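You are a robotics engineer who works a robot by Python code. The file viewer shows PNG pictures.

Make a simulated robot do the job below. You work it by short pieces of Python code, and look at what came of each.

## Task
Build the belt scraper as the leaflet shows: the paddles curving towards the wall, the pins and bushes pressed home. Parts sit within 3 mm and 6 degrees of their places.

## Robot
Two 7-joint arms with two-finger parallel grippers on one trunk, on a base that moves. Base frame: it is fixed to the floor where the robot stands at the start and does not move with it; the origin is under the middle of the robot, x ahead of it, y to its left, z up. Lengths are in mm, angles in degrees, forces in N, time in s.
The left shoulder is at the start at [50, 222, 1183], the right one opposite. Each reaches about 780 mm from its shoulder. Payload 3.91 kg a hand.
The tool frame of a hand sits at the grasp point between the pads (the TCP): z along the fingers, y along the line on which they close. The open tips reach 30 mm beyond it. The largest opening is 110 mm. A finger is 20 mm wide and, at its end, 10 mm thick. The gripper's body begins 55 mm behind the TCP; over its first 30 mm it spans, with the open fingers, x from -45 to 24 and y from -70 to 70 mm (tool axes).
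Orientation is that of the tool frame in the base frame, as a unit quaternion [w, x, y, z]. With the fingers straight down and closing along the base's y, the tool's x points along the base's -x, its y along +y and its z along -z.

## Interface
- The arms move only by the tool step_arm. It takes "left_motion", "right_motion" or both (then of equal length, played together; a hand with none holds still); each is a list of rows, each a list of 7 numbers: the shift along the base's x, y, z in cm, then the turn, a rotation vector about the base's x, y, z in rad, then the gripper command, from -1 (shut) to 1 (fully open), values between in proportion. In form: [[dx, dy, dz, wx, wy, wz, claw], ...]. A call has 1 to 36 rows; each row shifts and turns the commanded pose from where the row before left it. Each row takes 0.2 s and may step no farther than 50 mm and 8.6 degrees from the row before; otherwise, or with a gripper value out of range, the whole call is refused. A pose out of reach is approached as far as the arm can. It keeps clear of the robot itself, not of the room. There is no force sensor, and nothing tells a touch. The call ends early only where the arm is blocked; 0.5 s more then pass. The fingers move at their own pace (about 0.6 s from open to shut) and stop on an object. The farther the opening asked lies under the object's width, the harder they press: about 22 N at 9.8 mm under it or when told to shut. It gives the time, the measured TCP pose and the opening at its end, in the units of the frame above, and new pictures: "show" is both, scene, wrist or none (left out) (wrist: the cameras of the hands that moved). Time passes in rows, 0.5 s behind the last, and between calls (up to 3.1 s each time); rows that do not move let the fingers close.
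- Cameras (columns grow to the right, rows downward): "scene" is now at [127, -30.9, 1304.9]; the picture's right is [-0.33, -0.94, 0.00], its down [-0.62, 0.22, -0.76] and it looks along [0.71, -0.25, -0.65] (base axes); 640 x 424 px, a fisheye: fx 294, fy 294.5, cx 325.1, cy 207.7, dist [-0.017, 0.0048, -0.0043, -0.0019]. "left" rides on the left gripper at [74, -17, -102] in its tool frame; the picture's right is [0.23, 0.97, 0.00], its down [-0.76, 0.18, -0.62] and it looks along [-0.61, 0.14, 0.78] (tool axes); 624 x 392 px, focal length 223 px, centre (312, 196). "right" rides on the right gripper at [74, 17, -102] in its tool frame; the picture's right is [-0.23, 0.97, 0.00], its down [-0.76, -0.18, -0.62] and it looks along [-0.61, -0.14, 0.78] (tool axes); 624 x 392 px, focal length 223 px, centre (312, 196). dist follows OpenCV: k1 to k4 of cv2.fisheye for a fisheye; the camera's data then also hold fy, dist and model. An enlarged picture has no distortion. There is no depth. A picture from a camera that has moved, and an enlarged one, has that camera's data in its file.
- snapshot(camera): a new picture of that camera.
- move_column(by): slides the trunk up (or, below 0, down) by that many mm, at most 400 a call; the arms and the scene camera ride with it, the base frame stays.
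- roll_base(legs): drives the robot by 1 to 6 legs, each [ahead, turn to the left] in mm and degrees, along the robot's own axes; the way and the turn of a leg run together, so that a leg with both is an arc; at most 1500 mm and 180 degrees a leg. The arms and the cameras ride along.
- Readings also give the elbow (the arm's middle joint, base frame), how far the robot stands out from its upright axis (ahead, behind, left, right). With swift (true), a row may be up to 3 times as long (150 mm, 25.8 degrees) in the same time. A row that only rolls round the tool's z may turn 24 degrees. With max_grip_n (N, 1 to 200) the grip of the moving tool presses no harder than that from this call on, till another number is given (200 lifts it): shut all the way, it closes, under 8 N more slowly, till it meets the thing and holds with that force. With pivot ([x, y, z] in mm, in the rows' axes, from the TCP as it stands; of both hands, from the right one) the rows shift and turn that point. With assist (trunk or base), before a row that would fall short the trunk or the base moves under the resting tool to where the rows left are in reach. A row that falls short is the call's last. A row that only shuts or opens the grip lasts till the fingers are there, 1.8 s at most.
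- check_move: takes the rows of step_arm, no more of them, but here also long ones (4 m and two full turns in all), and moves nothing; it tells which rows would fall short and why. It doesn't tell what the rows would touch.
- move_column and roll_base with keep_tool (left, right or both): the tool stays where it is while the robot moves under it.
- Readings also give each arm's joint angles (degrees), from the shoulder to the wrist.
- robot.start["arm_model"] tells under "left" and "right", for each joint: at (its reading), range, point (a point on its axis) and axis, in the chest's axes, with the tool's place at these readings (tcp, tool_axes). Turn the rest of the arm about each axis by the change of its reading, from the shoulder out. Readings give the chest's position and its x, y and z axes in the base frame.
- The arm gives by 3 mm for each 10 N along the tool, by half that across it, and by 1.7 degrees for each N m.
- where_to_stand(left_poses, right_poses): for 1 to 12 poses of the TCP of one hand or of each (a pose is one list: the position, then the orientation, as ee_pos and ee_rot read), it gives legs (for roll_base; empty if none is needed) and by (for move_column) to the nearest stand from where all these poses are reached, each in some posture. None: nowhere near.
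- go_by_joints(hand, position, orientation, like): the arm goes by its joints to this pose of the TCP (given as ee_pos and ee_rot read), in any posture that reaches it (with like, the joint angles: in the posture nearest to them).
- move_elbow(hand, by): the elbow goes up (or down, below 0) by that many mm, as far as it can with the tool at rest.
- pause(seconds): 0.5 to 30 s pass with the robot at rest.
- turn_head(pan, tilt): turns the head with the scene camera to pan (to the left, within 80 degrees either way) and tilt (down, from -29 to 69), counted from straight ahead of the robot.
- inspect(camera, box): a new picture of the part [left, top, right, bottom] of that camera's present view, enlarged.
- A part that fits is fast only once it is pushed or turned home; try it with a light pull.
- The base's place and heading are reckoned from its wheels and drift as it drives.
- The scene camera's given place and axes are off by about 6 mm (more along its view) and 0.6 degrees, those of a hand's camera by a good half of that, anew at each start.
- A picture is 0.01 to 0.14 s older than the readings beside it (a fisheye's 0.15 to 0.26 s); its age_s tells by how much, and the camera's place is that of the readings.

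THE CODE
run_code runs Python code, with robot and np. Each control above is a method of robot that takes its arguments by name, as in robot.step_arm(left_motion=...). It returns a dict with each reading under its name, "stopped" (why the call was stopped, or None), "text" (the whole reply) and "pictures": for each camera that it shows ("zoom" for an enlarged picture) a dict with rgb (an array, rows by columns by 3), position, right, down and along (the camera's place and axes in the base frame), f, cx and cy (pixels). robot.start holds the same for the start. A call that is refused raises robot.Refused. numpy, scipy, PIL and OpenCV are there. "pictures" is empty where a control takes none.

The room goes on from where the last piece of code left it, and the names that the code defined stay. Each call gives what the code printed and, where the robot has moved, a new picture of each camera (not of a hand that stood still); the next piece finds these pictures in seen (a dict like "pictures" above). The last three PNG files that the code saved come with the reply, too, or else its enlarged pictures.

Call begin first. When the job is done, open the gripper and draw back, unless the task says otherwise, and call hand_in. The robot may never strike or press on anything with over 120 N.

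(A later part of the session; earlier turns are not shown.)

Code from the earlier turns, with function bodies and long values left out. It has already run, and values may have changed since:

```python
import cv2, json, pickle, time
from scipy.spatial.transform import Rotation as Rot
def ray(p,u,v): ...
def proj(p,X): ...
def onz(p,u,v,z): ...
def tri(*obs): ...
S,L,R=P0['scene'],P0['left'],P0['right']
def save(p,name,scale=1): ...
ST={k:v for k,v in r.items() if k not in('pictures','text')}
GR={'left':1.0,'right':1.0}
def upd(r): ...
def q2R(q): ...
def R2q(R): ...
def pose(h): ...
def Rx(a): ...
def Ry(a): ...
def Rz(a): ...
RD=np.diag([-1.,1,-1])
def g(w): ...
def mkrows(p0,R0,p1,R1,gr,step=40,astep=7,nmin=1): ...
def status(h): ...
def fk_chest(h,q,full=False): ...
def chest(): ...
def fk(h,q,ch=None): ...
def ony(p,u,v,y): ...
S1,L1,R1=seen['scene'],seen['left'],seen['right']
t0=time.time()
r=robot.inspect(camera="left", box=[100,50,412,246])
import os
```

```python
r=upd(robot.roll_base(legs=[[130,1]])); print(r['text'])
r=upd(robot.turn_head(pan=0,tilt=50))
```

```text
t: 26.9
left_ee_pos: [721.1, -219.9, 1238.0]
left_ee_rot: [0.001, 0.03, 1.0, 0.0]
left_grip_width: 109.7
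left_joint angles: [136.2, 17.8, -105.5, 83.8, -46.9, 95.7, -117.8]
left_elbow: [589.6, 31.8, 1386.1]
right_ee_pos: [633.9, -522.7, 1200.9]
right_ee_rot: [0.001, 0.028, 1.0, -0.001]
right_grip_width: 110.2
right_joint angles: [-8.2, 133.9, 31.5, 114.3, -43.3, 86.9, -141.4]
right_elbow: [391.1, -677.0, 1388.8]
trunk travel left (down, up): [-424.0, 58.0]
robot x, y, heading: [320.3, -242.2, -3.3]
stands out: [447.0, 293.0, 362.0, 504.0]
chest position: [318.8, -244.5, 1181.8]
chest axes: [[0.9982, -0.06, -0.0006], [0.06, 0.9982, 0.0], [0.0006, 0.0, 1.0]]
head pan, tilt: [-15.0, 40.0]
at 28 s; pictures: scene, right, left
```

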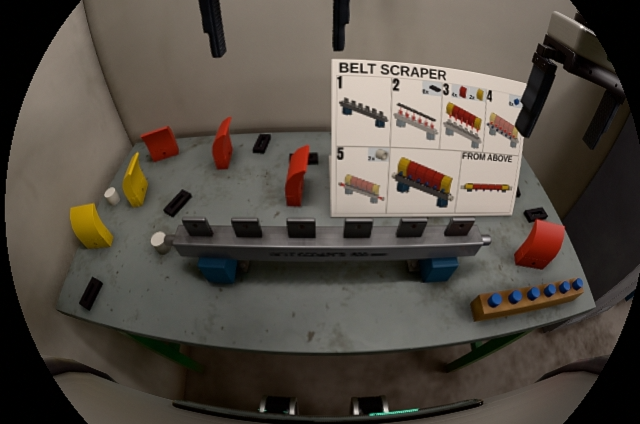

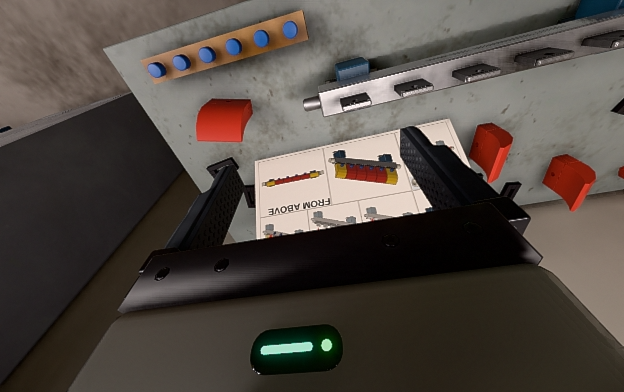

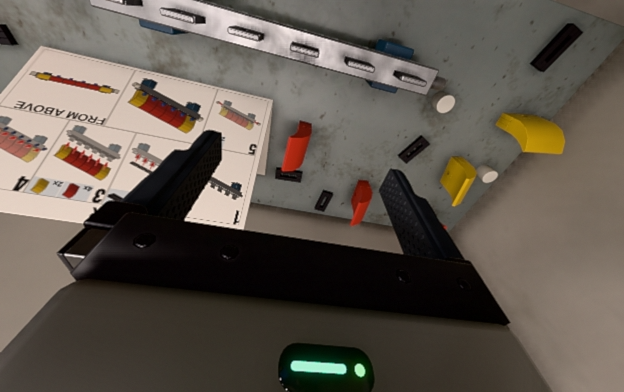

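```python
S2=seen['scene']
def show(h):
    p,R=pose(h); print(p,Rot.from_matrix(R@RD.T).as_rotvec(degrees=True),ST['chest position'],ST['t'])
show('left')
for d in ([0,0,0],[0,0,0],[0.1,0,0],[0.1,0,0],[-0.1,0,0],[-0.1,0,0],[0,0.05,0],[0,0.05,0],[0,-0.1,0],[0,0,-0.1],[0,0,-0.1],[0,0,0.2],[-4,0,0],[4,0,0],[0,4,0],[0,-4,0],[0,0,0]):
    r=upd(robot.step_arm(left_motion=[d+[0,0,0,1]])); print(d,end=' '); show('left')
```

```text
[ 721.2 -219.8 1238.3] [-0.11 -0.11 -3.32] [318.8, -244.5, 1181.8] 28.1
[0, 0, 0] [ 721.1 -219.8 1238.3] [-0.11 -0.11 -3.32] [318.8, -244.5, 1181.8] 28.4
[0, 0, 0] [ 721.1 -219.8 1238.3] [-0.11 -0.23 -3.32] [318.8, -244.5, 1181.8] 28.7
[0.1, 0, 0] [ 721.1 -219.8 1238.3] [-0.11 -0.23 -3.32] [318.8, -244.5, 1181.8] 29.0
[0.1, 0, 0] [ 723.5 -219.3 1240.5] [-0.11 -0.11 -3.32] [318.9, -244.5, 1181.8] 29.5
[-0.1, 0, 0] [ 723.4 -219.4 1240.5] [-0.11 -0.11 -3.32] [318.8, -244.5, 1181.8] 29.7
[-0.1, 0, 0] [ 721.3 -218.6 1239.2] [-0.11 -0.23 -3.32] [318.8, -244.5, 1181.8] 30.3
[0, 0.05, 0] [ 722.3 -218.9 1239.3] [-0.11 -0.23 -3.32] [318.8, -244.5, 1181.8] 30.9
[0, 0.05, 0] [ 722.4 -218.4 1240. ] [-0.11 -0.11 -3.32] [318.8, -244.5, 1181.8] 31.3
[0, -0.1, 0] [ 722.3 -218.6 1240.2] [-0.11 -0.11 -3.32] [318.8, -244.5, 1181.8] 31.6
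[0, 0, -0.1] [ 722.3 -218.6 1240.2] [-0.11 -0.11 -3.32] [318.8, -244.5, 1181.8] 31.9
[0, 0, -0.1] [ 721.9 -218.8 1237.9] [-0.11 -0.11 -3.32] [318.8, -244.5, 1181.8] 32.3
[0, 0, 0.2] [ 722.4 -219.5 1239.3] [-0.11 -0.11 -3.32] [318.8, -244.4, 1181.8] 33.0
[-4, 0, 0] [ 681.6 -218.9 1242.7] [-0.11 -0.23 -3.32] [318.8, -244.5, 1181.8] 33.6
[4, 0, 0] [ 722.5 -219.1 1243. ] [-0.11  0.23 -3.44] [318.8, -244.5, 1181.7] 34.2
[0, 4, 0] [ 720.2 -178.8 1244.2] [-0.23 -0.23 -3.32] [318.7, -244.6, 1182.2] 34.8
[0, -4, 0] [ 723.2 -221.1 1240.7] [ 0.11  0.   -3.44] [318.7, -244.5, 1182.1] 35.4
[0, 0, 0] [ 723.3 -220.8 1240.7] [ 0.   -0.11 -3.44] [318.9, -244.8, 1182.1] 35.7
at 36 s; pictures: scene
```

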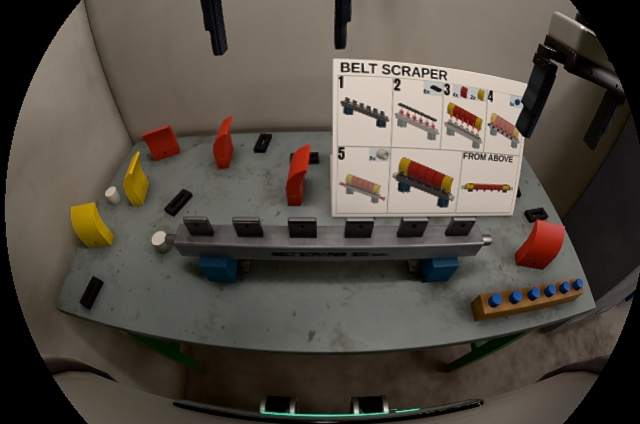

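```python
def step(h,rows,**kw):
    out=None
    for i in range(0,len(rows),36):
        out=upd(robot.step_arm(**{h+'_motion':rows[i:i+36]},**kw))
        if out['stopped']: print('STOPPED',out['stopped']); break
    GR[h]=rows[-1][6]
    return out
def chk(h,rows):
    c=robot.check_move(**{h+'_motion':rows}); 
    return None if 'every row is in reach' in c['text'] else c['text']
def mv(h,p1,R1=None,gr=None,st=40,ast=7,check=True,nmin=1,settle=1,**kw):
    p,R=pose(h); R1=R if R1 is None else R1; gr=GR[h] if gr is None else gr
    rows=mkrows(p,R,p1,R1,gr,st,ast,nmin)
    if check:
        c=chk(h,rows[:36])
        if c: raise RuntimeError(c)
    return step(h,rows+[[0,0,0,0,0,0,gr]]*settle,**kw)
def err(h,p1,R1):
    p,R=pose(h); return p-np.array(p1), Rot.from_matrix(R@R1.T).as_rotvec(degrees=True)
def zoom(cam,box):
    r=robot.inspect(camera=cam,box=[float(b) for b in box]); z=dict(r['pictures']['zoom']); z['cam']=cam; z['box']=box
    z['st']=dict(ST); return z
CAL=[]
def grab(h,tag):
    zs=[zoom(h,b) for b in ([0,0,312,196],[312,0,624,196],[156,30,468,226])]
    CAL.append(dict(cam=h,tag=tag,pics=zs,st=dict(ST)))
HD=-3.4
def Rt(yaw=0,pitch=0,roll=0):
    # pitch>0: tool points forward ; roll>0: tool points to the left
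    return Rz(HD+yaw)@Ry(-pitch)@Rx(roll)@RD
cands=[([700,-200,1200],(0,0,0)),([720,-130,1130],(0,20,0)),([640,-50,1100],(0,25,0)),([700,-100,1120],(35,10,0)),([700,-220,1130],(-40,10,0)),([680,-250,1150],(0,20,-25)),([760,-50,1120],(0,10,25)),([760,-60,1100],(70,0,0)),([720,-150,1150],(-80,0,0))]
for p1,a in cands:
    p,R=pose('left'); print(p1,a,chk('left',mkrows(p,R,p1,Rt(*a),1.0)))
```

```text
[700, -200, 1200] (0, 0, 0) None
[720, -130, 1130] (0, 20, 0) None
[640, -50, 1100] (0, 25, 0) left hand would fall short: row 6 (row 6: joint 4 at its end (1 is at the shoulder); short by 19.0 mm and 2.0 degrees; the last pose is in reach with the trunk moved by -50.0 mm; with assist the robot looks for a place from which the rows are in reach)
[700, -100, 1120] (35, 10, 0) None
[700, -220, 1130] (-40, 10, 0) None
[680, -250, 1150] (0, 20, -25) None
[760, -50, 1120] (0, 10, 25) None
[760, -60, 1100] (70, 0, 0) None
[720, -150, 1150] (-80, 0, 0) left hand would fall short: row 11, 12 (row 11: joint 6, 7 at its end (1 is at the shoulder); short by 6.0 mm and 4.0 degrees; another posture of the arm reaches the last pose; with assist the robot looks for a place from which the rows are in reach)
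at 36 s; pictures: scene
```

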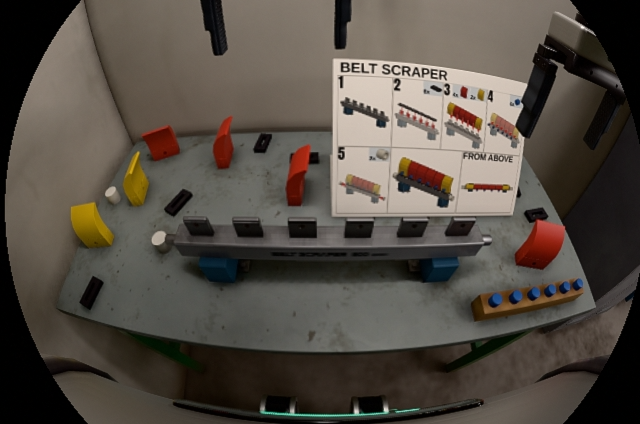

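```python
cands=[([700,-200,1200],(0,0,0)),([740,-150,1130],(0,15,0)),([740,-100,1120],(35,10,0)),([780,-80,1100],(70,0,0)),([780,-60,1120],(0,5,22)),([720,-250,1150],(0,15,-22)),([720,-220,1130],(-35,10,0)),([720,-120,1080],(-20,-10,0)),([700,-250,1090],(20,0,10)),([760,-180,1200],(0,25,0))]
for i,(p1,a) in enumerate(cands):
    try:
        mv('left',p1,Rt(*a),settle=3)
    except RuntimeError as e: print(i,e); continue
    print(i,err('left',p1,Rt(*a)),ST['left_elbow'],ST['stands out'],ST['chest position'])
    grab('left',i)
    if i in(0,4):
        CAL.append(dict(cam='scene',tag=i,pics=[zoom('scene',b) for b in ([60,130,240,310],[230,150,410,330],[330,55,510,235],[420,160,600,340])],st=dict(ST)))
save(np.vstack([np.hstack([c['pics'][0]['rgb'],c['pics'][1]['rgb']]) for c in CAL if c['cam']=='left'][1:5]),'a.png',0.8)
save(np.zeros((8,8,3),np.uint8),'b.png')
```

```text
0 (array([-0.6,  0.7,  1.6]), array([-0.11,  0.  ,  0.19])) [587.5, 66.6, 1378.8] [422.0, 293.0, 391.0, 504.0] [318.8, -244.4, 1181.4]
1 (array([ 0. , -1.1, -3.6]), array([-0.02,  0.17,  0.04])) [585.7, 114.0, 1354.9] [442.0, 293.0, 443.0, 504.0] [318.9, -244.3, 1182.3]
2 (array([0.8, 3.2, 2.2]), array([ 0.38,  0.1 , -0.23])) [566.7, 131.3, 1353.8] [461.0, 293.0, 458.0, 504.0] [318.6, -244.1, 1182.0]
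3 (array([-2.2, -0.7, -1.8]), array([-0.13, -0.22,  0.14])) [589.3, 131.2, 1328.2] [518.0, 293.0, 465.0, 504.0] [318.7, -244.1, 1182.3]
4 (array([ 1. , -0.7, -0.2]), array([-0.01, -0.04, -0.15])) [600.7, 103.5, 1344.1] [490.0, 293.0, 435.0, 504.0] [318.8, -245.0, 1183.7]
5 (array([-0.9, -0.1,  1.6]), array([-0.35,  0.2 ,  0.01])) [607.4, 106.1, 1332.1] [430.0, 293.0, 428.0, 504.0] [320.2, -245.1, 1182.9]
6 (array([1.1, 1.6, 0.5]), array([ 0.05, -0.1 , -0.02])) [621.0, 78.6, 1332.0] [449.0, 293.0, 402.0, 504.0] [320.1, -245.2, 1183.1]
7 (array([-2.5,  1.2,  0.7]), array([-0.02, -0.15, -0.35])) [611.7, 120.0, 1305.6] [472.0, 293.0, 449.0, 504.0] [319.9, -243.4, 1181.5]
8 (array([ 3. , -3.4, -1.8]), array([0.2 , 0.05, 0.37])) [629.3, -20.2, 1352.3] [440.0, 293.0, 304.0, 504.0] [319.8, -243.6, 1182.0]
9 (array([-2.3,  3.4, -0.8]), array([0.17, 0.26, 0.03])) [569.9, 94.1, 1378.8] [455.0, 293.0, 419.0, 504.0] [319.8, -243.5, 1181.7]
at 54 s; pictures: scene, left, a.png, b.png
```

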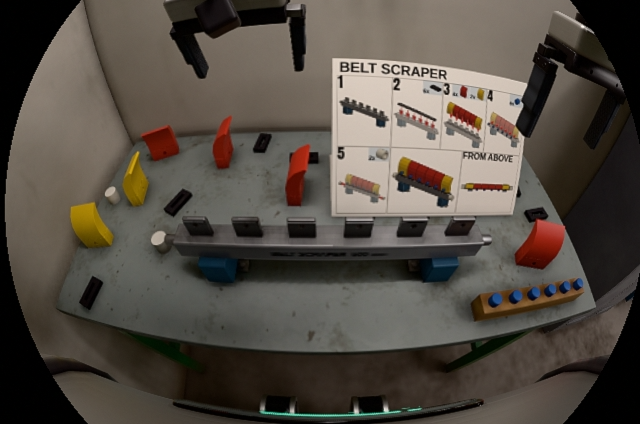

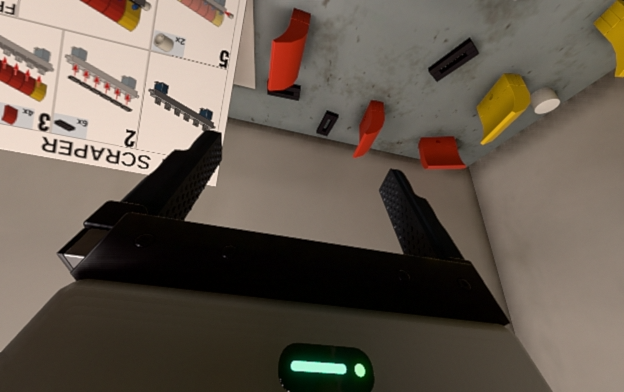

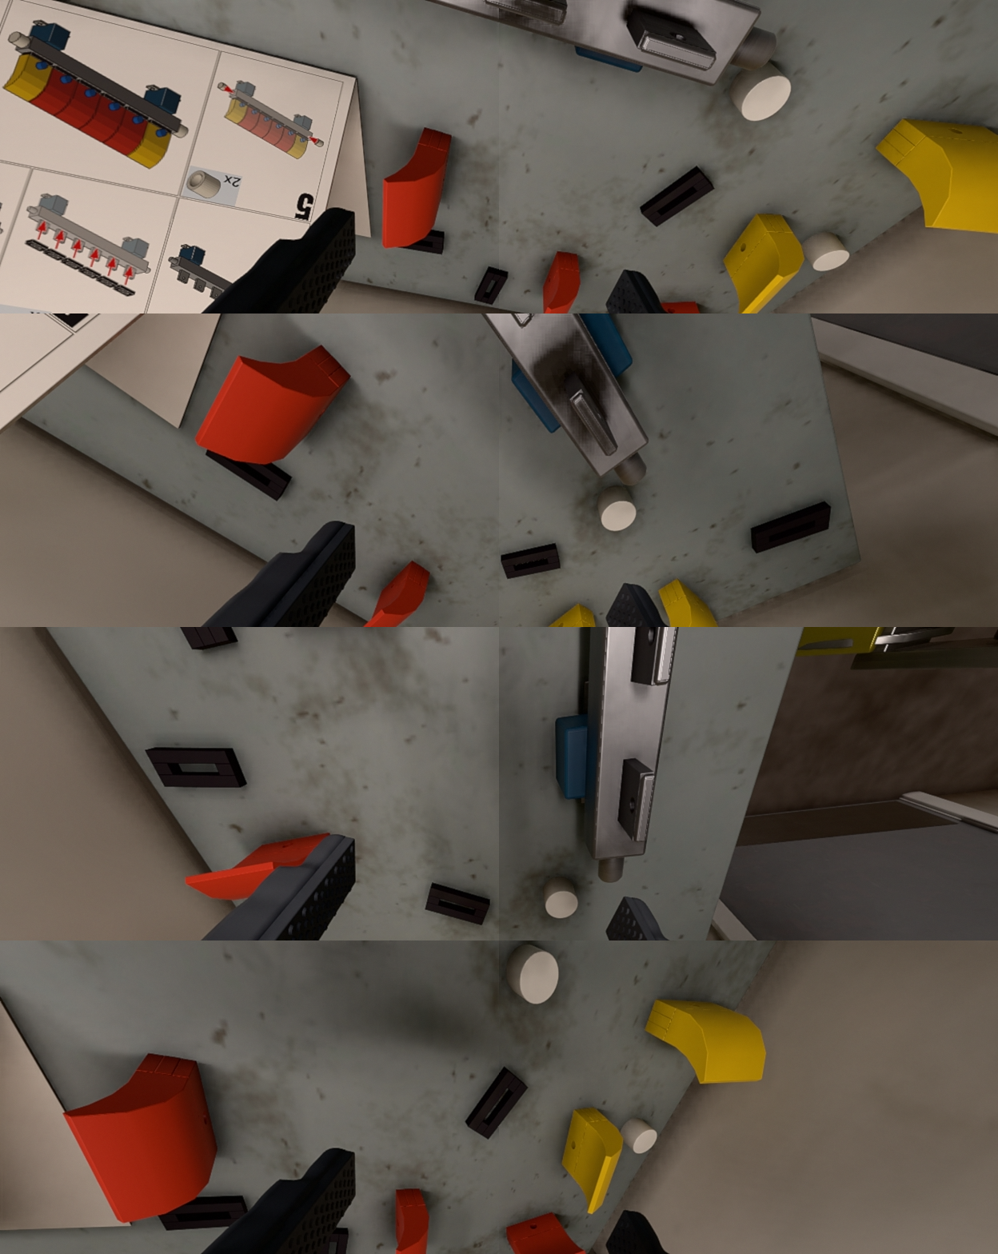

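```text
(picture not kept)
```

```python
CMD={h:list(pose(h)) for h in('left','right')}
ELOG={'left':[],'right':[]}
def step(h,rows,**kw):
    out=None
    for i in range(0,len(rows),36):
        rr=rows[i:i+36]
        out=upd(robot.step_arm(**{h+'_motion':rr},**kw))
        if out['stopped']:
            print('STOPPED',out['stopped']); CMD[h]=list(pose(h)); break
        for w in rr:
            CMD[h][0]=CMD[h][0]+10*np.array(w[:3]); CMD[h][1]=Rot.from_rotvec(w[3:6]).as_matrix()@CMD[h][1]
    GR[h]=rows[-1][6]
    return out
def mv(h,p1,R1=None,gr=None,st=40,ast=7,check=True,nmin=1,settle=1,**kw):
    p,R=CMD[h]; R1=R if R1 is None else R1; gr=GR[h] if gr is None else gr
    rows=mkrows(p,R,p1,R1,gr,st,ast,nmin)
    if check:
        c=chk(h,rows[:36])
        if c: raise RuntimeError(c)
    return step(h,rows+[[0,0,0,0,0,0,gr]]*settle,**kw)
mv('left',[720,-40,1200],Rt(0,0,0)); status('left')
cands=[([700,-400,1200],(0,0,0)),([700,-400,1140],(0,12,0)),([700,-430,1130],(-35,10,0)),([700,-480,1130],(-70,0,0)),([720,-500,1130],(0,5,-22)),([700,-330,1140],(0,15,22)),([700,-300,1130],(35,10,0)),([680,-420,1080],(20,-10,0)),([680,-330,1090],(-20,0,-10)),([740,-400,1200],(0,25,0)),([640,-650,1100],(0,0,0))]
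for i,(p1,a) in enumerate(cands):
    try:
        mv('right',p1,Rt(*a),settle=3)
    except RuntimeError as e: print(i,e); continue
    print(i,err('right',p1,Rt(*a)),ST['right_elbow'],ST['stands out'],ST['chest position'])
    grab('right',i)
```

```text
left pos [ 722.   -42.8 1199.5] z [ 0. -0. -1.] y [ 0.06  1.   -0.  ] w 109.7 elb [539.5, 179.0, 1337.4] J [139.1, 48.3, -113.2, 102.7, -56.4, 98.1, -130.0] t 55.8
0 (array([ 0.4,  0.8, -0.4]), array([-0.23, -0.11,  0.19])) [526.3, -629.1, 1372.2] [437.0, 293.0, 503.0, 438.0] [319.5, -244.6, 1182.7]
1 (array([-0.1, -0.4, -3.1]), array([-0.34,  0.18,  0.14])) [516.8, -642.7, 1360.0] [437.0, 293.0, 503.0, 456.0] [319.2, -244.7, 1182.8]
2 (array([-1.5,  0.6, -0.8]), array([-0.2 , -0.13, -0.04])) [512.5, -649.3, 1359.6] [439.0, 293.0, 502.0, 461.0] [319.3, -244.7, 1183.2]
3 (array([0.7, 0.2, 1.1]), array([0.16, 0.02, 0.07])) [489.2, -677.2, 1346.7] [464.0, 293.0, 502.0, 496.0] [319.2, -244.7, 1183.2]
4 (array([-1.1, -0.1, -0.7]), array([0.09, 0.27, 0.11])) [523.5, -644.7, 1350.6] [455.0, 293.0, 502.0, 460.0] [319.2, -244.7, 1183.0]
5 (array([1.1, 1.6, 0.9]), array([-0.03,  0.11, -0.1 ])) [531.2, -656.8, 1327.9] [437.0, 293.0, 502.0, 467.0] [319.6, -243.3, 1181.8]
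6 right hand would fall short: row 4, 5, 6 (row 4: joint 1, 2 at its end (1 is at the shoulder); short by 4.0 mm and 4.0 degrees; another posture of the arm reaches the last pose; with assist the robot looks for a place from which the rows are in reach)
7 (array([-0.4, -1.6,  0.2]), array([0.16, 0.23, 0.13])) [553.0, -653.2, 1310.1] [453.0, 293.0, 502.0, 460.0] [319.7, -243.3, 1182.2]
8 right hand would fall short: row 3, 4, 5, 6 (row 3: joint 1, 2 at its end (1 is at the shoulder); short by 7.0 mm and 3.0 degrees; another posture of the arm reaches the last pose; with assist the robot looks for a place from which the rows are in reach)
9 (array([-2. , -0.3, -1.2]), array([ 0.25,  0.37, -0.31])) [513.3, -643.1, 1365.4] [449.0, 293.0, 502.0, 454.0] [319.4, -243.9, 1181.8]
10 (array([-2. , -1.8,  0.1]), array([-0.1 ,  0.35,  0.08])) [384.7, -764.6, 1222.4] [438.0, 293.0, 502.0, 578.0] [319.5, -244.0, 1182.3]
at 73 s; pictures: scene, right, left, 176_zoom.png, 177_zoom.png, 178_zoom.png
```

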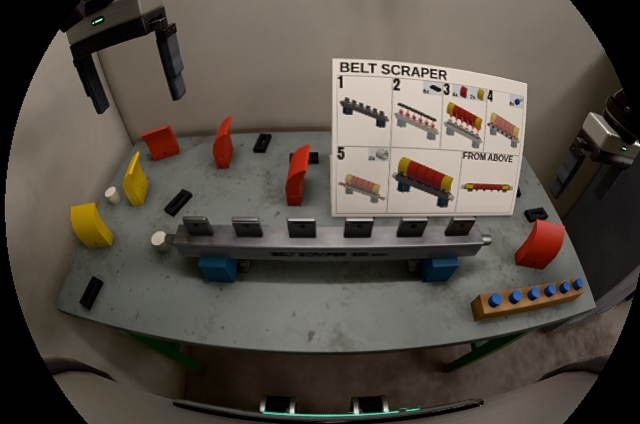

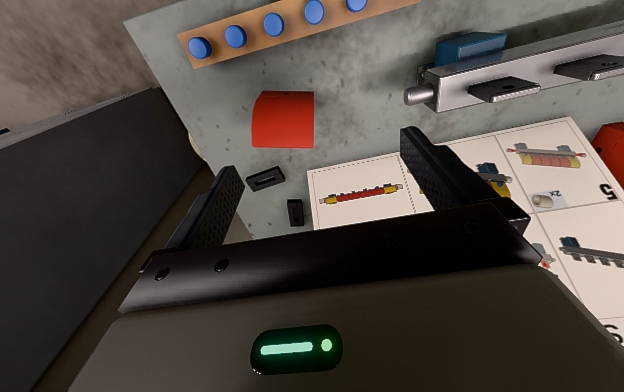

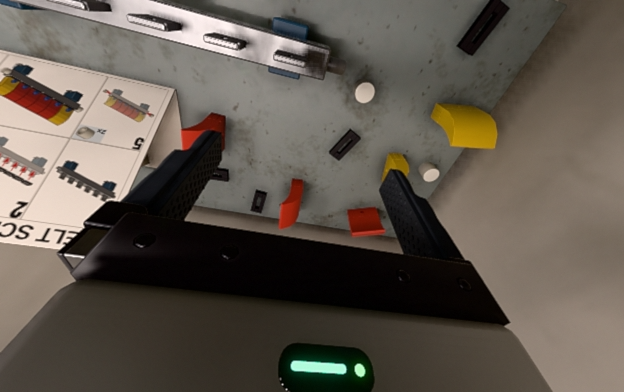

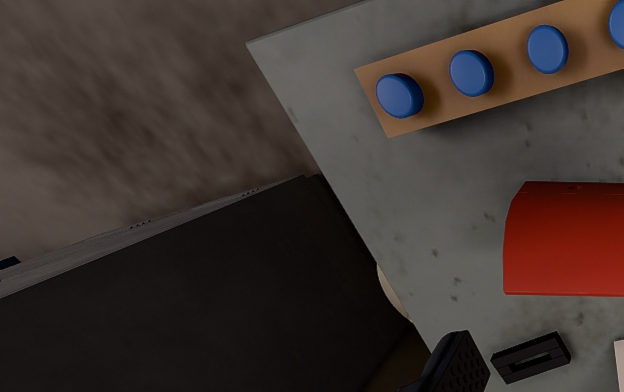

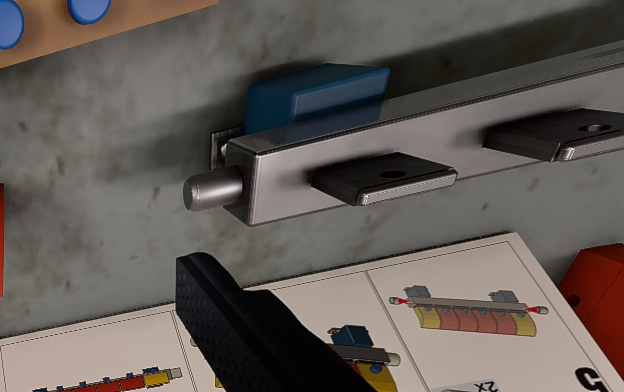

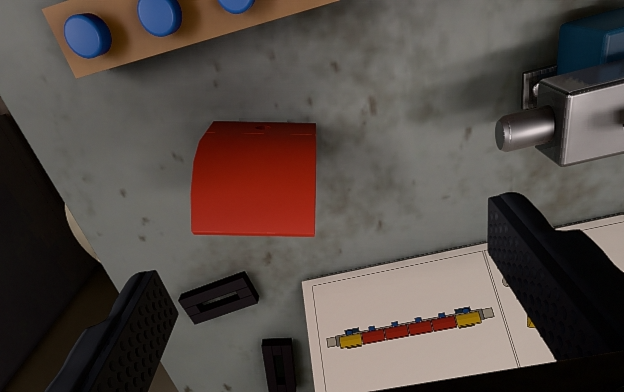

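```python
CAL.append(dict(cam='scene',tag=9,pics=[zoom('scene',b) for b in ([60,130,240,310],[230,150,410,330],[330,55,510,235],[420,160,600,340])],st=dict(ST)))
for (pan,tilt) in ((25,45),(-30,45)):
    r=upd(robot.turn_head(pan=pan,tilt=tilt)); s=r['pictures']['scene']
    pics=[]
    for X in ([800,120,850],[680,-150,850],[880,-450,970],[680,-650,850]):
        u,v=proj(s,X)[0]; u=np.clip(u,90,550); v=np.clip(v,90,334); pics.append(zoom('scene',[u-90,v-90,u+90,v+90]))
    CAL.append(dict(cam='scene',tag=pan,pics=pics,st=dict(ST)))
r=upd(robot.turn_head(pan=0,tilt=50)); S2=r['pictures']['scene']
# leaflet plane, rough
cL=[c for c in CAL if c['cam']=='left' and c['tag']==0][0]
TL=tri((S2,332,59),(S1,245,90))[0]; print(TL)
BLf=onz(S2,331,216,850); BRf=onz(S2,513,214,850); print(BLf,BRf)
e1=(BRf-BLf)/np.linalg.norm(BRf-BLf); e2=np.array([1005,-300,1080])-BLf
o,d=ray(S2,332,59); 
# top-left lies in the plane through BL normal to e1
TL=o+d*((BLf-o)@e1)/(d@e1); print(TL)
```

```text
[ 688.76 -281.12 1198.48]
[ 790.59 -283.56  850.  ] [ 768.34 -694.12  850.  ]
[ 886.69 -288.77 1120.18]
at 77 s; pictures: scene, 191_zoom.png, 192_zoom.png, 193_zoom.png
```

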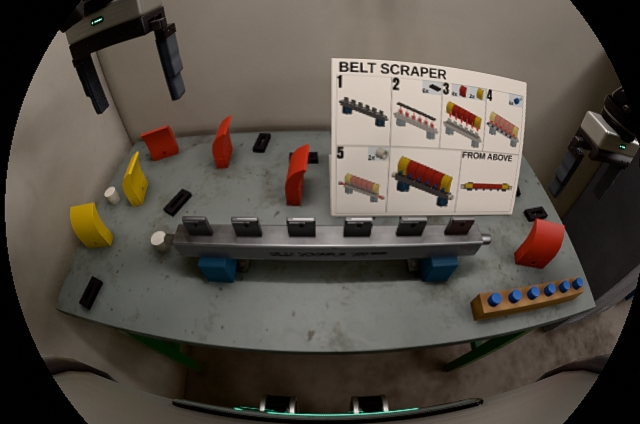

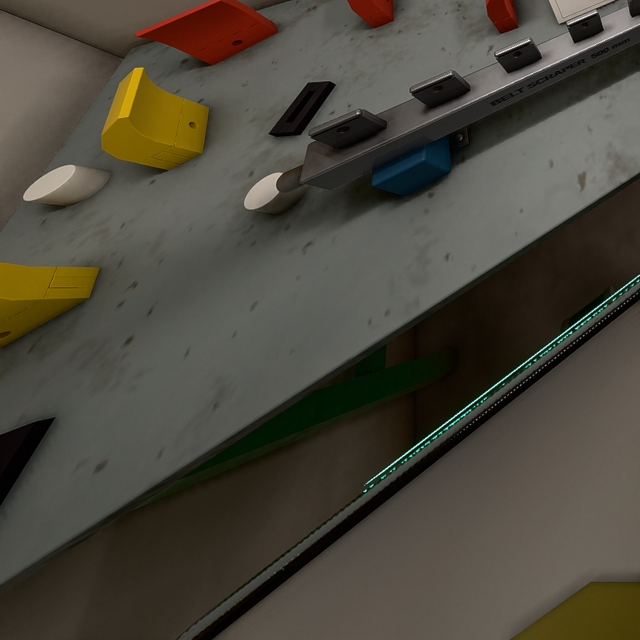

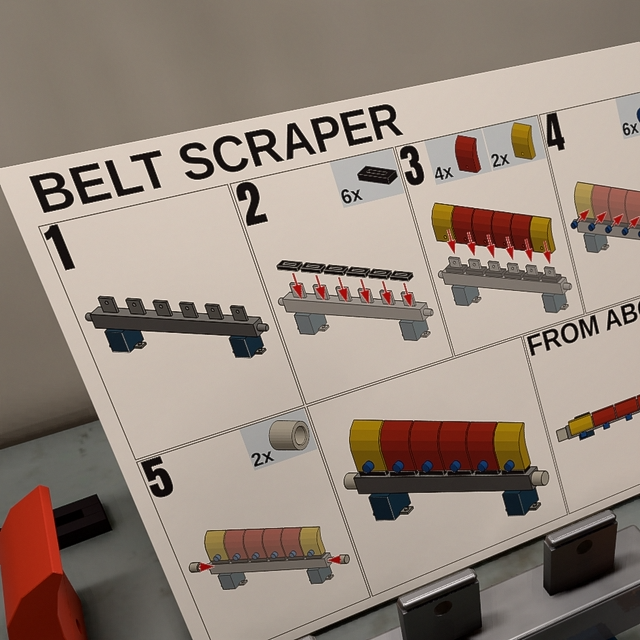

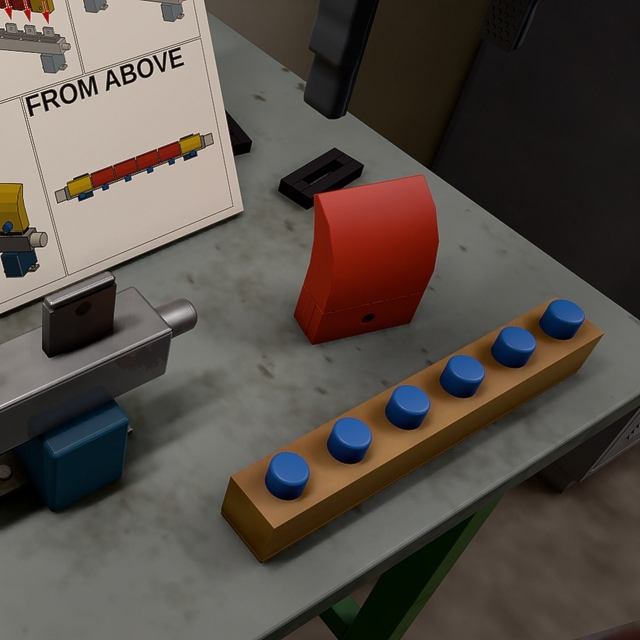

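```python
c9=[c for c in CAL if c['cam']=='left' and c['tag']==9][0]
TL=tri((S2,332,59),(c9['pics'][0],436,372)); print(TL); TL=TL[0]
e2=TL-BLf; e2-=e1*(e2@e1); e2/=np.linalg.norm(e2)
PL={'table':dict(o=np.array([480,380,850.]),a=np.array([0,-1,0.]),b=np.array([1.,0,0]),w=1300,h=700,s=1.5),
    'leaf':dict(o=BLf-20*e1-20*e2+e2*340,a=e1,b=-e2,w=470,h=340,s=2.0)}
PL['table']=dict(o=np.array([1180,380,850.]),a=np.array([0,-1,0.]),b=np.array([-1.,0,0]),w=1300,h=700,s=1.5)
def Hplane(p,pl):
    K=np.array([[p['f'],0,p['cx']],[0,p['f'],p['cy']],[0,0,1]]); Rc=np.array([p['right'],p['down'],p['along']])
    return K@Rc@np.stack([pl['a']/pl['s'],pl['b']/pl['s'],pl['o']-p['position']],1)
def rect(p,pl):
    H=Hplane(p,pl); sz=(int(pl['w']*pl['s']),int(pl['h']*pl['s']))
    im=cv2.warpPerspective(p['rgb'],H,sz,flags=cv2.INTER_CUBIC|cv2.WARP_INVERSE_MAP)
    m=cv2.warpPerspective(np.full(p['rgb'].shape[:2],255,np.uint8),H,sz,flags=cv2.INTER_NEAREST|cv2.WARP_INVERSE_MAP)
    yy,xx=np.mgrid[0:sz[1],0:sz[0]]; m[(H[2,0]*xx+H[2,1]*yy+H[2,2])<30]=0
    return im,m,H
sift=cv2.SIFT_create(contrastThreshold=0.02)
def feats(p,name):
    pl=PL[name]; im,m,H=rect(p,pl)
    if m.sum()<255*5000: return None
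    gr=cv2.cvtColor(im,cv2.COLOR_RGB2GRAY).astype(np.float32)
    mf=(m>0).astype(np.float32)
    bl=cv2.GaussianBlur(gr*mf,(0,0),15)/np.maximum(cv2.GaussianBlur(mf,(0,0),15),1e-3)
    gain=500 if name=='table' else 110
    n=np.clip(128+gain*(cv2.GaussianBlur(gr,(0,0),1.0)/np.maximum(bl,5)-1),0,255).astype(np.uint8); n[m==0]=128
    if name=='table':
        hsv=cv2.cvtColor(cv2.GaussianBlur(im,(0,0),2),cv2.COLOR_RGB2HSV); m[(hsv[...,1]>70)|(hsv[...,2]<40)]=0
    m=cv2.erode(m,np.ones((15,15),np.uint8))
    kp=sift.detect(n,m)
    seenk=set(); k2=[]
    for k in sorted(kp,key=lambda k:-k.response):
        key=(round(k.pt[0],1),round(k.pt[1],1))
        if key in seenk or k.size>22: continue
        seenk.add(key); k.angle=0; k2.append(k)
    k2=k2[:1200]
    if len(k2)<8: return None
    k2,de=sift.compute(n,k2)
    xy=np.array([k.pt for k in k2])-0.25
    uv=cv2.perspectiveTransform(xy[None].astype(np.float64),H)[0]
    return dict(xy=xy/pl['s'],uv=uv,de=de,n=None)
t0=time.time()
FE=[]
for ci,c in enumerate(CAL):
    for pi,p in enumerate(c['pics']):
        for name in PL:
            f=feats(p,name)
            if f: f.update(ci=ci,pi=pi,name=name); FE.append(f)
print(time.time()-t0,len(FE))
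save(np.hstack([rect(c9['pics'][0],PL['leaf'])[0],rect(CAL[1]['pics'][2],PL['leaf'])[0]]),'a.png',0.6)
```

```text
(array([ 955.94, -297.01, 1101.22]), array([7.59, 7.59]))
286.6812937259674 133
at 77 s; pictures: a.png
```

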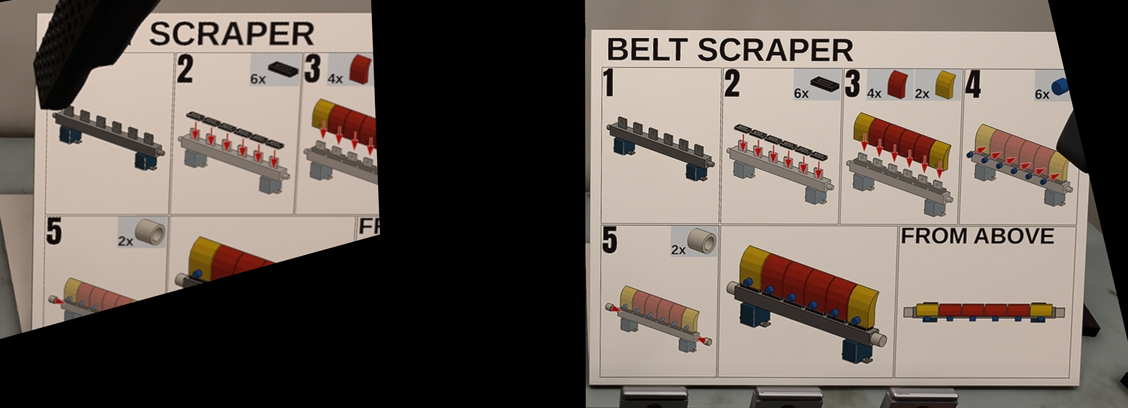

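```python
t0=time.time()
PAIRS=[]
for i,a in enumerate(FE):
    for j in range(i+1,len(FE)):
        b=FE[j]
        if a['name']!=b['name'] or a['ci']==b['ci']: continue
        D2=((a['xy'][:,None,0]-b['xy'][None,:,0])**2+(a['xy'][:,None,1]-b['xy'][None,:,1])**2)
        ok=D2<32**2
        if ok.sum()<30: continue
        dd=(a['de']**2).sum(1)[:,None]+(b['de']**2).sum(1)[None]-2*a['de']@b['de'].T
        dd[~ok]=1e9
        k=dd.argmin(1); d1=dd[np.arange(len(k)),k]
        mut=dd.argmin(0)[k]==np.arange(len(k))
        sel=np.where(mut&(d1<230**2))[0]
        if len(sel)<12: continue
        H,inl=cv2.findHomography(a['xy'][sel],b['xy'][k[sel]],cv2.RANSAC,0.8)
        if H is None or inl.sum()<12: continue
        inl=inl.ravel()>0
        PAIRS.append((i,j,sel[inl],k[sel][inl]))
print(time.time()-t0,len(PAIRS),sum(len(p[2]) for p in PAIRS))
from collections import Counter
cn=Counter()
for i,j,s,k in PAIRS:
    for q in(i,j): cn[(CAL[FE[q]['ci']]['cam'],CAL[FE[q]['ci']]['tag'],FE[q]['name'])]+=len(s)
print(sorted(cn.items()))
```

```text
60.78110671043396 2109 190267
[(('left', 0, 'leaf'), 8017), (('left', 0, 'table'), 9353), (('left', 1, 'leaf'), 6570), (('left', 1, 'table'), 8901), (('left', 2, 'table'), 9524), (('left', 3, 'table'), 5501), (('left', 4, 'table'), 7095), (('left', 5, 'leaf'), 12936), (('left', 5, 'table'), 4588), (('left', 6, 'leaf'), 5157), (('left', 6, 'table'), 8831), (('left', 7, 'table'), 4307), (('left', 8, 'leaf'), 2319), (('left', 8, 'table'), 4394), (('left', 9, 'leaf'), 4965), (('left', 9, 'table'), 8564), (('right', 0, 'leaf'), 10186), (('right', 0, 'table'), 7984), (('right', 1, 'leaf'), 9857), (('right', 1, 'table'), 6766), (('right', 2, 'leaf'), 12420), (('right', 2, 'table'), 3397), (('right', 3, 'leaf'), 8814), (('right', 3, 'table'),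 3444), (('right', 4, 'leaf'), 11118), (('right', 4, 'table'), 3344), (('right', 5, 'leaf'), 6620), (('right', 5, 'table'), 7640), (('right', 7, 'leaf'), 2224), (('right', 7, 'table'), 4232), (('right', 9, 'leaf'), 15864), (('right', 9, 'table'), 3706), (('right', 10, 'leaf'), 3717), (('right', 10, 'table'), 2312), (('scene', -30, 'leaf'), 12809), (('scene', -30, 'table'), 13395), (('scene', 0, 'leaf'), 19019), (('scene', 0, 'table'), 12898), (('scene', 4, 'leaf'), 19224), (('scene', 4, 'table'), 12799), (('scene', 9, 'leaf'), 18920), (('scene', 9, 'table'), 12975), (('scene', 25, 'leaf'), 13932), (('scene', 25, 'table'), 9896)]
at 77 s; pictures: none, as the robot has not moved
```

```python
from scipy.optimize import least_squares
import scipy.sparse as sp
rng=np.random.default_rng(0)
def camR(p): 
    M=np.array([p['right'],p['down'],p['along']]).T
    U,_,Vt=np.linalg.svd(M); return U@Vt
def dirs(p,uv): 
    d=np.c_[(uv[:,0]-p['cx'])/p['f'],(uv[:,1]-p['cy'])/p['f'],np.ones(len(uv))]; return d/np.linalg.norm(d,axis=1)[:,None]
A_=[];B_=[];DA=[];DB=[];PN=[]
for i,j,s,k in PAIRS:
    a,b=FE[i],FE[j]
    if len(s)<16: continue
    ix=rng.choice(len(s),min(len(s),6),replace=False)
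    DA.append(dirs(CAL[a['ci']]['pics'][a['pi']],a['uv'][s[ix]]));DB.append(dirs(CAL[b['ci']]['pics'][b['pi']],b['uv'][k[ix]]))
    A_+= [a['ci']]*len(ix);B_+=[b['ci']]*len(ix);PN+=[0 if a['name']=='table' else 1]*len(ix)
A_=np.array(A_);B_=np.array(B_);DA=np.vstack(DA);DB=np.vstack(DB);PN=np.array(PN); print(len(A_))
cams=['left','right','scene']; NV=len(CAL)
V0=np.array([c['pics'][0]['position'] for c in CAL],float); VR=np.array([camR(c['pics'][0]) for c in CAL]); VC=np.array([cams.index(c['cam']) for c in CAL])
nl=np.cross(e1,e2); pl0=BLf+200*e1+150*e2
def unpack(x):
    m=x[:18].reshape(3,6); v=x[24:].reshape(NV,6)
    Rm=Rot.from_rotvec(np.radians(m[:,3:])).as_matrix()
    R=Rot.from_rotvec(np.radians(v[:,3:])).as_matrix()@VR@Rm[VC]
    C=V0+np.einsum('nij,nj->ni',VR,m[VC,:3])+v[:,:3]
    n0=np.array([x[19]/57.3,x[20]/57.3,1]); n1=nl+e1*x[22]/57.3+e2*x[23]/57.3
    N=np.array([n0,n1]); dd=np.array([n0@np.array([800,-250,850+x[18]]),n1@(pl0+nl*x[21])])
    return R,C,N,dd
SP,SA_=0.5,0.08
def res(x,full=False):
    R,C,N,dd=unpack(x)
    da=np.einsum('nij,nj->ni',R[A_],DA); db=np.einsum('nij,nj->ni',R[B_],DB)
    n=N[PN]; ta=(dd[PN]-(n*C[A_]).sum(1))/(n*da).sum(1); tb=(dd[PN]-(n*C[B_]).sum(1))/(n*db).sum(1)
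    Xa=C[A_]+da*ta[:,None]; Xb=C[B_]+db*tb[:,None]
    e=(Xa-Xb)/(0.5*(ta+tb))[:,None]*400  # mm at 400
    if full: return e,Xa
    w=1/np.sqrt(1+(e**2).sum(1)/WS**2)**0.5
    v=x[24:].reshape(NV,6); m=x[:18].reshape(3,6)
    return np.r_[(e*w[:,None]).ravel()/0.4,(v/np.array([SP]*3+[SA_]*3)).ravel(),(m/np.array([5]*3+[.6]*3)).ravel(),x[19:21]/0.2]
def GN(fun,x,it=8,eps=1e-3):
    for _ in range(it):
        r0=fun(x); J=np.empty((len(r0),len(x)),np.float32)
        for k in range(len(x)):
            y=x.copy(); y[k]+=eps; J[:,k]=(fun(y)-r0)/eps
        J=J.astype(float); Hs=J.T@J
        dx=-np.linalg.solve(Hs+1e-9*np.eye(len(x)),J.T@r0); x=x+dx
        if np.abs(dx).max()<2e-3: break
    return x,np.linalg.inv(Hs+1e-9*np.eye(len(x)))
t0=time.time()
x=np.zeros(24+6*NV); WS=20; x,cov=GN(res,x,3); WS=0.6; x,cov=GN(res,x,5)
print(time.time()-t0)
e,Xa=res(x,True); print('median err',np.median(np.linalg.norm(e,axis=1)),np.percentile(np.linalg.norm(e,axis=1),90))
print(x[:18].reshape(3,6)); print(np.sqrt(np.diag(cov))[:18].reshape(3,6)); print(x[18:24],np.sqrt(np.diag(cov))[18:24])
for c,v in zip(CAL,x[24:].reshape(NV,6)): print(c['cam'],c['tag'],v)
XCAL=x
```

```text
11850
11.700603485107422
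median err 0.24903552932773274 0.7042582617896035
[[  2.22   0.09  -0.14   0.     0.37   0.1 ]
 [ -2.06   1.54  -2.26   0.05  -0.08   0.25]
 [ -1.66  -3.34 -17.77   0.52   0.42  -0.08]]
[[0.27 0.41 0.41 0.04 0.05 0.05]
 [0.3  0.41 0.42 0.04 0.05 0.05]
 [0.37 0.46 0.48 0.05 0.05 0.05]]
[-0.3  -0.06 -0.19  9.36  0.28 -3.39] [0.66 0.04 0.04 0.5  0.05 0.04]
left 0 [ 0.11 -0.38  0.35  0.06  0.03  0.01]
scene 0 [0.38 0.18 0.33 0.26 0.41 0.25]
left 1 [-0.28  0.08 -1.08  0.05  0.01 -0.04]
left 2 [ 0.48  0.45  0.89  0.18 -0.04 -0.01]
left 3 [ 0.68  0.05 -0.93  0.23 -0.06  0.01]
left 4 [ 0.29  0.31  0.36  0.09  0.02 -0.09]
scene 4 [-0.13  0.36 -0.07  0.24  0.35  0.25]
left 5 [ 0.66 -0.59 -0.04  0.05  0.17  0.03]
left 6 [0.71 0.88 0.19 0.08 0.22 0.02]
left 7 [ 0.23 -0.27  1.05 -0.03  0.06  0.16]
left 8 [-1.54 -0.6   0.08  0.09 -0.05  0.05]
left 9 [ 0.17 -0.01 -0.22  0.07  0.11  0.02]
right 0 [ 0.73  1.05 -0.16  0.02 -0.03 -0.06]
right 1 [-0.47 -1.24 -0.02 -0.02  0.1   0.05]
right 2 [ 0.2  -0.24  0.46 -0.02  0.05 -0.01]
right 3 [-0.83  0.77 -0.5   0.13  0.12  0.06]
right 4 [ 0.44  0.87 -0.02 -0.01  0.14 -0.06]
right 5 [-0.55 -0.37  0.86  0.08  0.02 -0.04]
right 7 [-0.78  0.87 -0.73 -0.03  0.08  0.04]
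right 9 [-0.35 -0.39  0.83  0.01  0.06 -0.03]
right 10 [ 0.49 -0.3  -1.1   0.03  0.1   0.1 ]
scene 9 [0.02 0.31 0.15 0.25 0.38 0.24]
scene 25 [ 0.51 -0.83  0.28  0.15  0.43  0.13]
scene -30 [ 0.28  0.56 -0.04  0.32  0.35  0.41]
at 77 s; pictures: none, as the robot has not moved
```

```python
DA0,DB0=DA.copy(),DB.copy()
unpack0=unpack; res0=res
def res2(y,full=False):
    global DA,DB
    x=y[:-NE].copy(); ex=y[-NE:]
    fs=1+ex[:3]/100*USEF
    DA=DA0*np.c_[np.ones((len(A_),2)),fs[VC[A_]]]; DB=DB0*np.c_[np.ones((len(A_),2)),fs[VC[B_]]]
    DA/=np.linalg.norm(DA,axis=1)[:,None];DB/=np.linalg.norm(DB,axis=1)[:,None]
    x2=x.copy(); v=x2[24:].reshape(NV,6); v[VC==2]+=ex[3:9]; v[VC==1]+=ex[9:15]
    if full: return res0(x2,True)
    r=res0(x2); n=3*len(A_)
    r[n:n+6*NV]=(x[24:].reshape(NV,6)/np.array([SP]*3+[SA_]*3)).ravel()
    return np.r_[r,ex[:3]/1.0,ex[3:6]/8,ex[6:9]/0.8,ex[9:12]/1.0,ex[12:15]/0.1]
NE=15; SP=0.6
for USEF in (0,1):
    y=np.r_[XCAL,np.zeros(NE)]; y,cov=GN(res2,y,8); sd=np.sqrt(np.diag(cov))
    e,Xa=res2(y,True); print('USEF',USEF,'cost',(res2(y)**2).sum(),'median err',np.median(np.linalg.norm(e,axis=1)))
    print(y[:18].reshape(3,6)); print(sd[:18].reshape(3,6)); print(y[18:24],sd[18:24]); print(y[-NE:],sd[-NE:])
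    v=y[24:-NE].reshape(NV,6); print(v.std(0)); print(v[VC==2])
    if USEF==0: Y0=y.copy()
    else: Y1=y.copy()
```

```text
USEF 0 cost 50405.438393134275 median err 0.2575725801580252
[[ 2.37  1.2  -0.01  0.47  0.87  0.06]
 [-2.01  3.17 -2.04  0.21  0.18  0.09]
 [-0.21 19.52  2.09  3.83 20.81 19.28]]
[[0.38 0.57 0.56 0.05 0.06 0.06]
 [0.43 0.59 0.6  0.05 0.07 0.07]
 [0.9  2.54 2.67 0.09 0.15 0.19]]
[ 0.13  0.57 -0.39  9.26  0.71 -2.78] [0.97 0.05 0.04 0.75 0.06 0.05]
[ 0.    0.    0.    7.28 -0.21 32.9   2.94  3.98 28.58  1.19  1.57 -0.9   0.06  0.48  0.09] [1.   1.   1.   1.1  1.05 3.61 0.12 0.1  0.22 0.58 0.65 0.76 0.06 0.06 0.08]
[0.86 0.75 0.75 0.72 0.2  0.11]
[[ 1.11  0.22 -0.01  0.98  0.17 -0.01]
 [ 0.59  0.41 -0.43  0.95  0.11 -0.  ]
 [ 0.73  0.36 -0.2   0.96  0.13 -0.01]
 [-1.73 -0.52  0.88 -2.93  0.43  0.08]
 [-0.59 -0.4   0.    0.23 -0.61  0.32]]
USEF 1 cost 50562.68162027884 median err 0.26198767077555507
[[ 2.24  1.17 -0.53  0.47  0.89  0.07]
 [-1.88  3.12 -2.3   0.21  0.18  0.07]
 [ 0.61 21.35 -0.39  3.94 21.35 19.85]]
[[0.38 0.57 0.57 0.05 0.06 0.06]
 [0.43 0.59 0.61 0.05 0.07 0.07]
 [0.9  2.54 2.67 0.09 0.15 0.19]]
[ 0.24  0.52 -0.38  9.5   0.71 -2.79] [0.97 0.05 0.04 0.75 0.06 0.05]
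[ 0.14  0.11  0.56  7.82  0.28 33.87  2.97  4.01 29.38  0.99  1.44 -0.93  0.09  0.47  0.09] [0.03 0.04 0.04 1.1  1.05 3.61 0.12 0.1  0.22 0.58 0.65 0.76 0.06 0.06 0.08]
[0.88 0.76 0.77 0.73 0.21 0.11]
[[ 1.13  0.22  0.15  1.02  0.18 -0.  ]
 [ 0.63  0.42 -0.25  0.98  0.13 -0.  ]
 [ 0.77  0.38 -0.03  0.99  0.15 -0.01]
 [-1.78 -0.55  0.92 -2.97  0.44  0.11]
 [-0.64 -0.39 -0.54  0.18 -0.65  0.29]]
at 77 s; pictures: none, as the robot has not moved
```

```python
USEF=0
y=np.r_[XCAL,np.zeros(NE)]
n=3*len(A_)
for yy in (y,Y0):
    r_=res2(yy); print((r_[:n]**2).sum(),(r_[n:]**2).sum())
e,Xa=res2(y,True); en=np.linalg.norm(e,axis=1); print([(t,(en>t).sum()) for t in (0.5,1,2,5,10,20)])
for ci,c in enumerate(CAL):
    s=(A_==ci)|(B_==ci); print(c['cam'],c['tag'],s.sum(),np.median(en[s]).round(2),(en[s]>2).sum(), np.ptp(np.array([p['position'] for p in c['pics']]),axis=0), np.ptp(np.array([p['along'] for p in c['pics']]),axis=0)*1000)
```

```text
44328.86687920654 368.45334949658013
44397.67764255626 6007.760750578025
[(0.5, np.int64(2171)), (1, np.int64(900)), (2, np.int64(815)), (5, np.int64(651)), (10, np.int64(455)), (20, np.int64(161))]
left 0 1170 0.23 7 [0. 0. 0.] [0. 0. 0.]
scene 0 1392 0.23 112 [0. 0. 0.] [0. 0. 0.]
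left 1 972 0.24 20 [0. 0. 0.] [0. 0. 0.]
left 2 546 0.27 0 [0. 0. 0.] [0. 0. 0.]
left 3 450 0.28 0 [0. 0. 0.] [0. 0. 0.]
left 4 498 0.26 1 [0. 0. 0.] [0. 0. 0.]
scene 4 1392 0.21 99 [0. 0. 0.] [0. 0. 0.]
left 5 1230 0.24 64 [0. 0. 0.] [0. 0. 0.]
left 6 1098 0.26 28 [0. 0. 0.] [0. 0. 0.]
left 7 468 0.27 0 [0. 0. 0.] [0. 0. 0.]
left 8 672 0.3 60 [0. 0. 0.] [0. 0. 0.]
left 9 816 0.24 24 [0. 0. 0.] [0. 0. 0.]
right 0 1308 0.25 75 [0. 0. 0.] [0. 0. 0.]
right 1 1218 0.28 168 [0. 0. 0.] [0. 0. 0.]
right 2 1098 0.3 205 [0. 0. 0.] [0. 0. 0.]
right 3 834 0.25 28 [0. 0. 0.] [0. 0. 0.]
right 4 1062 0.27 76 [0. 0. 0.] [0. 0. 0.]
right 5 1152 0.27 144 [0. 0. 0.] [0. 0. 0.]
right 7 714 0.28 1 [0. 0. 0.] [0. 0. 0.]
right 9 1146 0.23 150 [0. 0. 0.] [0. 0. 0.]
right 10 678 0.25 0 [0. 0. 0.] [0. 0. 0.]
scene 9 1392 0.22 110 [0. 0. 0.] [0. 0. 0.]
scene 25 1230 0.26 121 [0. 0. 0.] [0. 0. 0.]
scene -30 1164 0.25 137 [0. 0. 0.] [0. 0. 0.]
at 77 s; pictures: none, as the robot has not moved
```

```python
keep=en<1.0
A_,B_,DA0,DB0,PN=A_[keep],B_[keep],DA0[keep],DB0[keep],PN[keep]
def GN(fun,x,it=8,eps=1e-4,tol=1e-3):
    lam=1e-6; x=np.array(x,float)
    for _ in range(it):
        r0=fun(x); J=np.empty((len(r0),len(x)))
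        for k in range(len(x)):
            y=x.copy(); y[k]+=eps; J[:,k]=(fun(y)-r0)/eps
        Hs=J.T@J; gq=J.T@r0; ok=False
        for _ in range(12):
            dx=-np.linalg.solve(Hs+lam*np.diag(np.diag(Hs))+1e-9*np.eye(len(x)),gq)
            if (fun(x+dx)**2).sum()<=(r0**2).sum(): ok=True; lam/=10; break
            lam*=10
        if not ok: break
        x=x+dx
        if np.abs(dx).max()<tol: break
    return x,np.linalg.inv(Hs+1e-9*np.eye(len(x)))
WS=1e3
for USEF in (0,1):
    y=np.r_[XCAL,np.zeros(NE)]; y,cov=GN(res2,y,10); sd=np.sqrt(np.diag(cov))
    e,Xa=res2(y,True); r_=res2(y); n=3*len(A_); print('USEF',USEF,'cost',(r_[:n]**2).sum(),(r_[n:]**2).sum(),'median err',np.median(np.linalg.norm(e,axis=1)))
    print(y[:18].reshape(3,6)); print(sd[:18].reshape(3,6)); print(y[18:24],sd[18:24]); print(y[-NE:],sd[-NE:])
    v=y[24:-NE].reshape(NV,6); print(v.std(0)); print(v[VC==2])
    if USEF==0: Y0=y.copy()
    else: Y1=y.copy()
```

```text
USEF 0 cost 6852.994751404502 83.1862607900881 median err 0.22218648044030895
[[  2.23  -0.55  -0.32  -0.07   0.29  -0.07]
 [ -2.04   2.2   -2.58   0.01  -0.13   0.12]
 [ -2.08   3.77 -11.42   0.3    0.25  -0.27]]
[[0.38 0.57 0.55 0.05 0.06 0.06]
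 [0.43 0.59 0.6  0.05 0.07 0.07]
 [0.9  2.55 2.67 0.12 0.3  0.32]]
[ 0.31 -0.06 -0.02 10.32  0.2  -3.57] [0.96 0.05 0.04 0.75 0.06 0.05]
[ 0.    0.    0.    0.64 -0.11  8.65  0.    0.02  0.03 -0.66  0.48 -0.27 -0.08 -0.06 -0.02] [1.   1.   1.   1.1  1.05 3.63 0.13 0.13 0.43 0.58 0.65 0.76 0.06 0.06 0.08]
[0.46 0.54 0.44 0.04 0.04 0.06]
[[ 0.37  0.07  0.08  0.01  0.   -0.01]
 [-0.08  0.26 -0.29 -0.01 -0.05 -0.01]
 [ 0.08  0.2  -0.05 -0.01 -0.03 -0.02]
 [-0.19 -0.52 -0.03 -0.    0.03 -0.14]
 [-0.18 -0.    0.34  0.01  0.04  0.17]]
USEF 1 cost 6827.738389301395 82.52258342316918 median err 0.2219518850599359
[[  2.13  -0.61  -0.82  -0.07   0.3   -0.07]
 [ -2.04   2.19  -2.56   0.01  -0.13   0.12]
 [ -2.02   3.93 -11.62   0.31   0.24  -0.26]]
[[0.38 0.57 0.56 0.05 0.06 0.06]
 [0.43 0.59 0.61 0.05 0.07 0.07]
 [0.9  2.55 2.68 0.12 0.3  0.32]]
[ 0.37 -0.07 -0.02 10.4   0.2  -3.57] [0.96 0.05 0.04 0.75 0.06 0.05]
[ 0.14  0.    0.04  0.67 -0.09  8.64 -0.    0.01  0.03 -0.72  0.48 -0.29 -0.07 -0.07 -0.02] [0.03 0.03 0.03 1.1  1.05 3.63 0.13 0.13 0.43 0.58 0.65 0.76 0.06 0.06 0.08]
[0.45 0.54 0.44 0.04 0.04 0.06]
[[ 0.38  0.07  0.1   0.01  0.   -0.01]
 [-0.08  0.26 -0.28 -0.01 -0.05 -0.01]
 [ 0.08  0.2  -0.04 -0.01 -0.03 -0.01]
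 [-0.19 -0.52 -0.03 -0.    0.03 -0.14]
 [-0.18 -0.    0.29  0.01  0.04  0.17]]
at 77 s; pictures: none, as the robot has not moved
```

```python
DA,DB=DA0,DB0
x,cov=GN(res0,XCAL,10); XCAL=x; print(x[:18].reshape(3,6)); print(x[18:24]); r_=res0(x); print((r_[:n]**2).sum(),(r_[n:]**2).sum())
MOUNT={c:x[6*i:6*i+6].copy() for i,c in enumerate(cams)}
Rv,Cv,Nn,dd=unpack(x)
def setcam(p,R,C):
    q=dict(p); q['position']=np.array(C,float); q['right'],q['down'],q['along']=R[:,0].copy(),R[:,1].copy(),R[:,2].copy(); return q
def fix(p,cam=None):
    cam=cam or p['cam']; m=MOUNT[cam]; R=camR(p)
    q=setcam(p,R@Rot.from_rotvec(np.radians(m[3:])).as_matrix(),np.array(p['position'])+R@m[:3]); q['cam']=cam; return q
CP=[[setcam(p,Rv[i],Cv[i]) for p in c['pics']] for i,c in enumerate(CAL)]
def zat(cam,X,half,full=None):
    # enlarged picture round a 3D point (base frame); half = half width in px of the plain picture
    if full is None:
        full=fix(robot.snapshot(camera=cam)['pictures'][cam],cam)
    u,v=proj(full,X)[0]; Hh,Ww=full['rgb'].shape[:2]
    hv=half if cam=='scene' else half*392/624
    u=np.clip(u,half,Ww-half); v=np.clip(v,hv,Hh-hv)
    return fix(zoom(cam,[u-half,v-hv,u+half,v+hv]))
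SF2=fix(S2,'scene')
for u in (197,246,301,358,411,459): print(onz(SF2,u,223,972))
ZT=[fix(zoom('scene',b)) for b in ([160,180,270,290],[275,175,385,285],[390,180,500,290])]
```

```text
[[  2.11  -0.48  -0.18  -0.06   0.32  -0.07]
 [ -2.02   1.68  -2.6   -0.04  -0.15   0.1 ]
 [ -1.79  -2.57 -17.42   0.26   0.19  -0.29]]
[-0.12 -0.04 -0.04  9.75  0.23 -3.54]
6853.440250095097 94.15891651599954
[695.61 -71.38 972.  ]
[ 692.63 -150.56  972.  ]
[ 688.97 -231.43  972.  ]
[ 684.56 -312.87  972.  ]
[ 679.61 -391.96  972.  ]
[ 674.03 -471.56  972.  ]
at 77 s; pictures: 196_zoom.png, 197_zoom.png, 198_zoom.png
```

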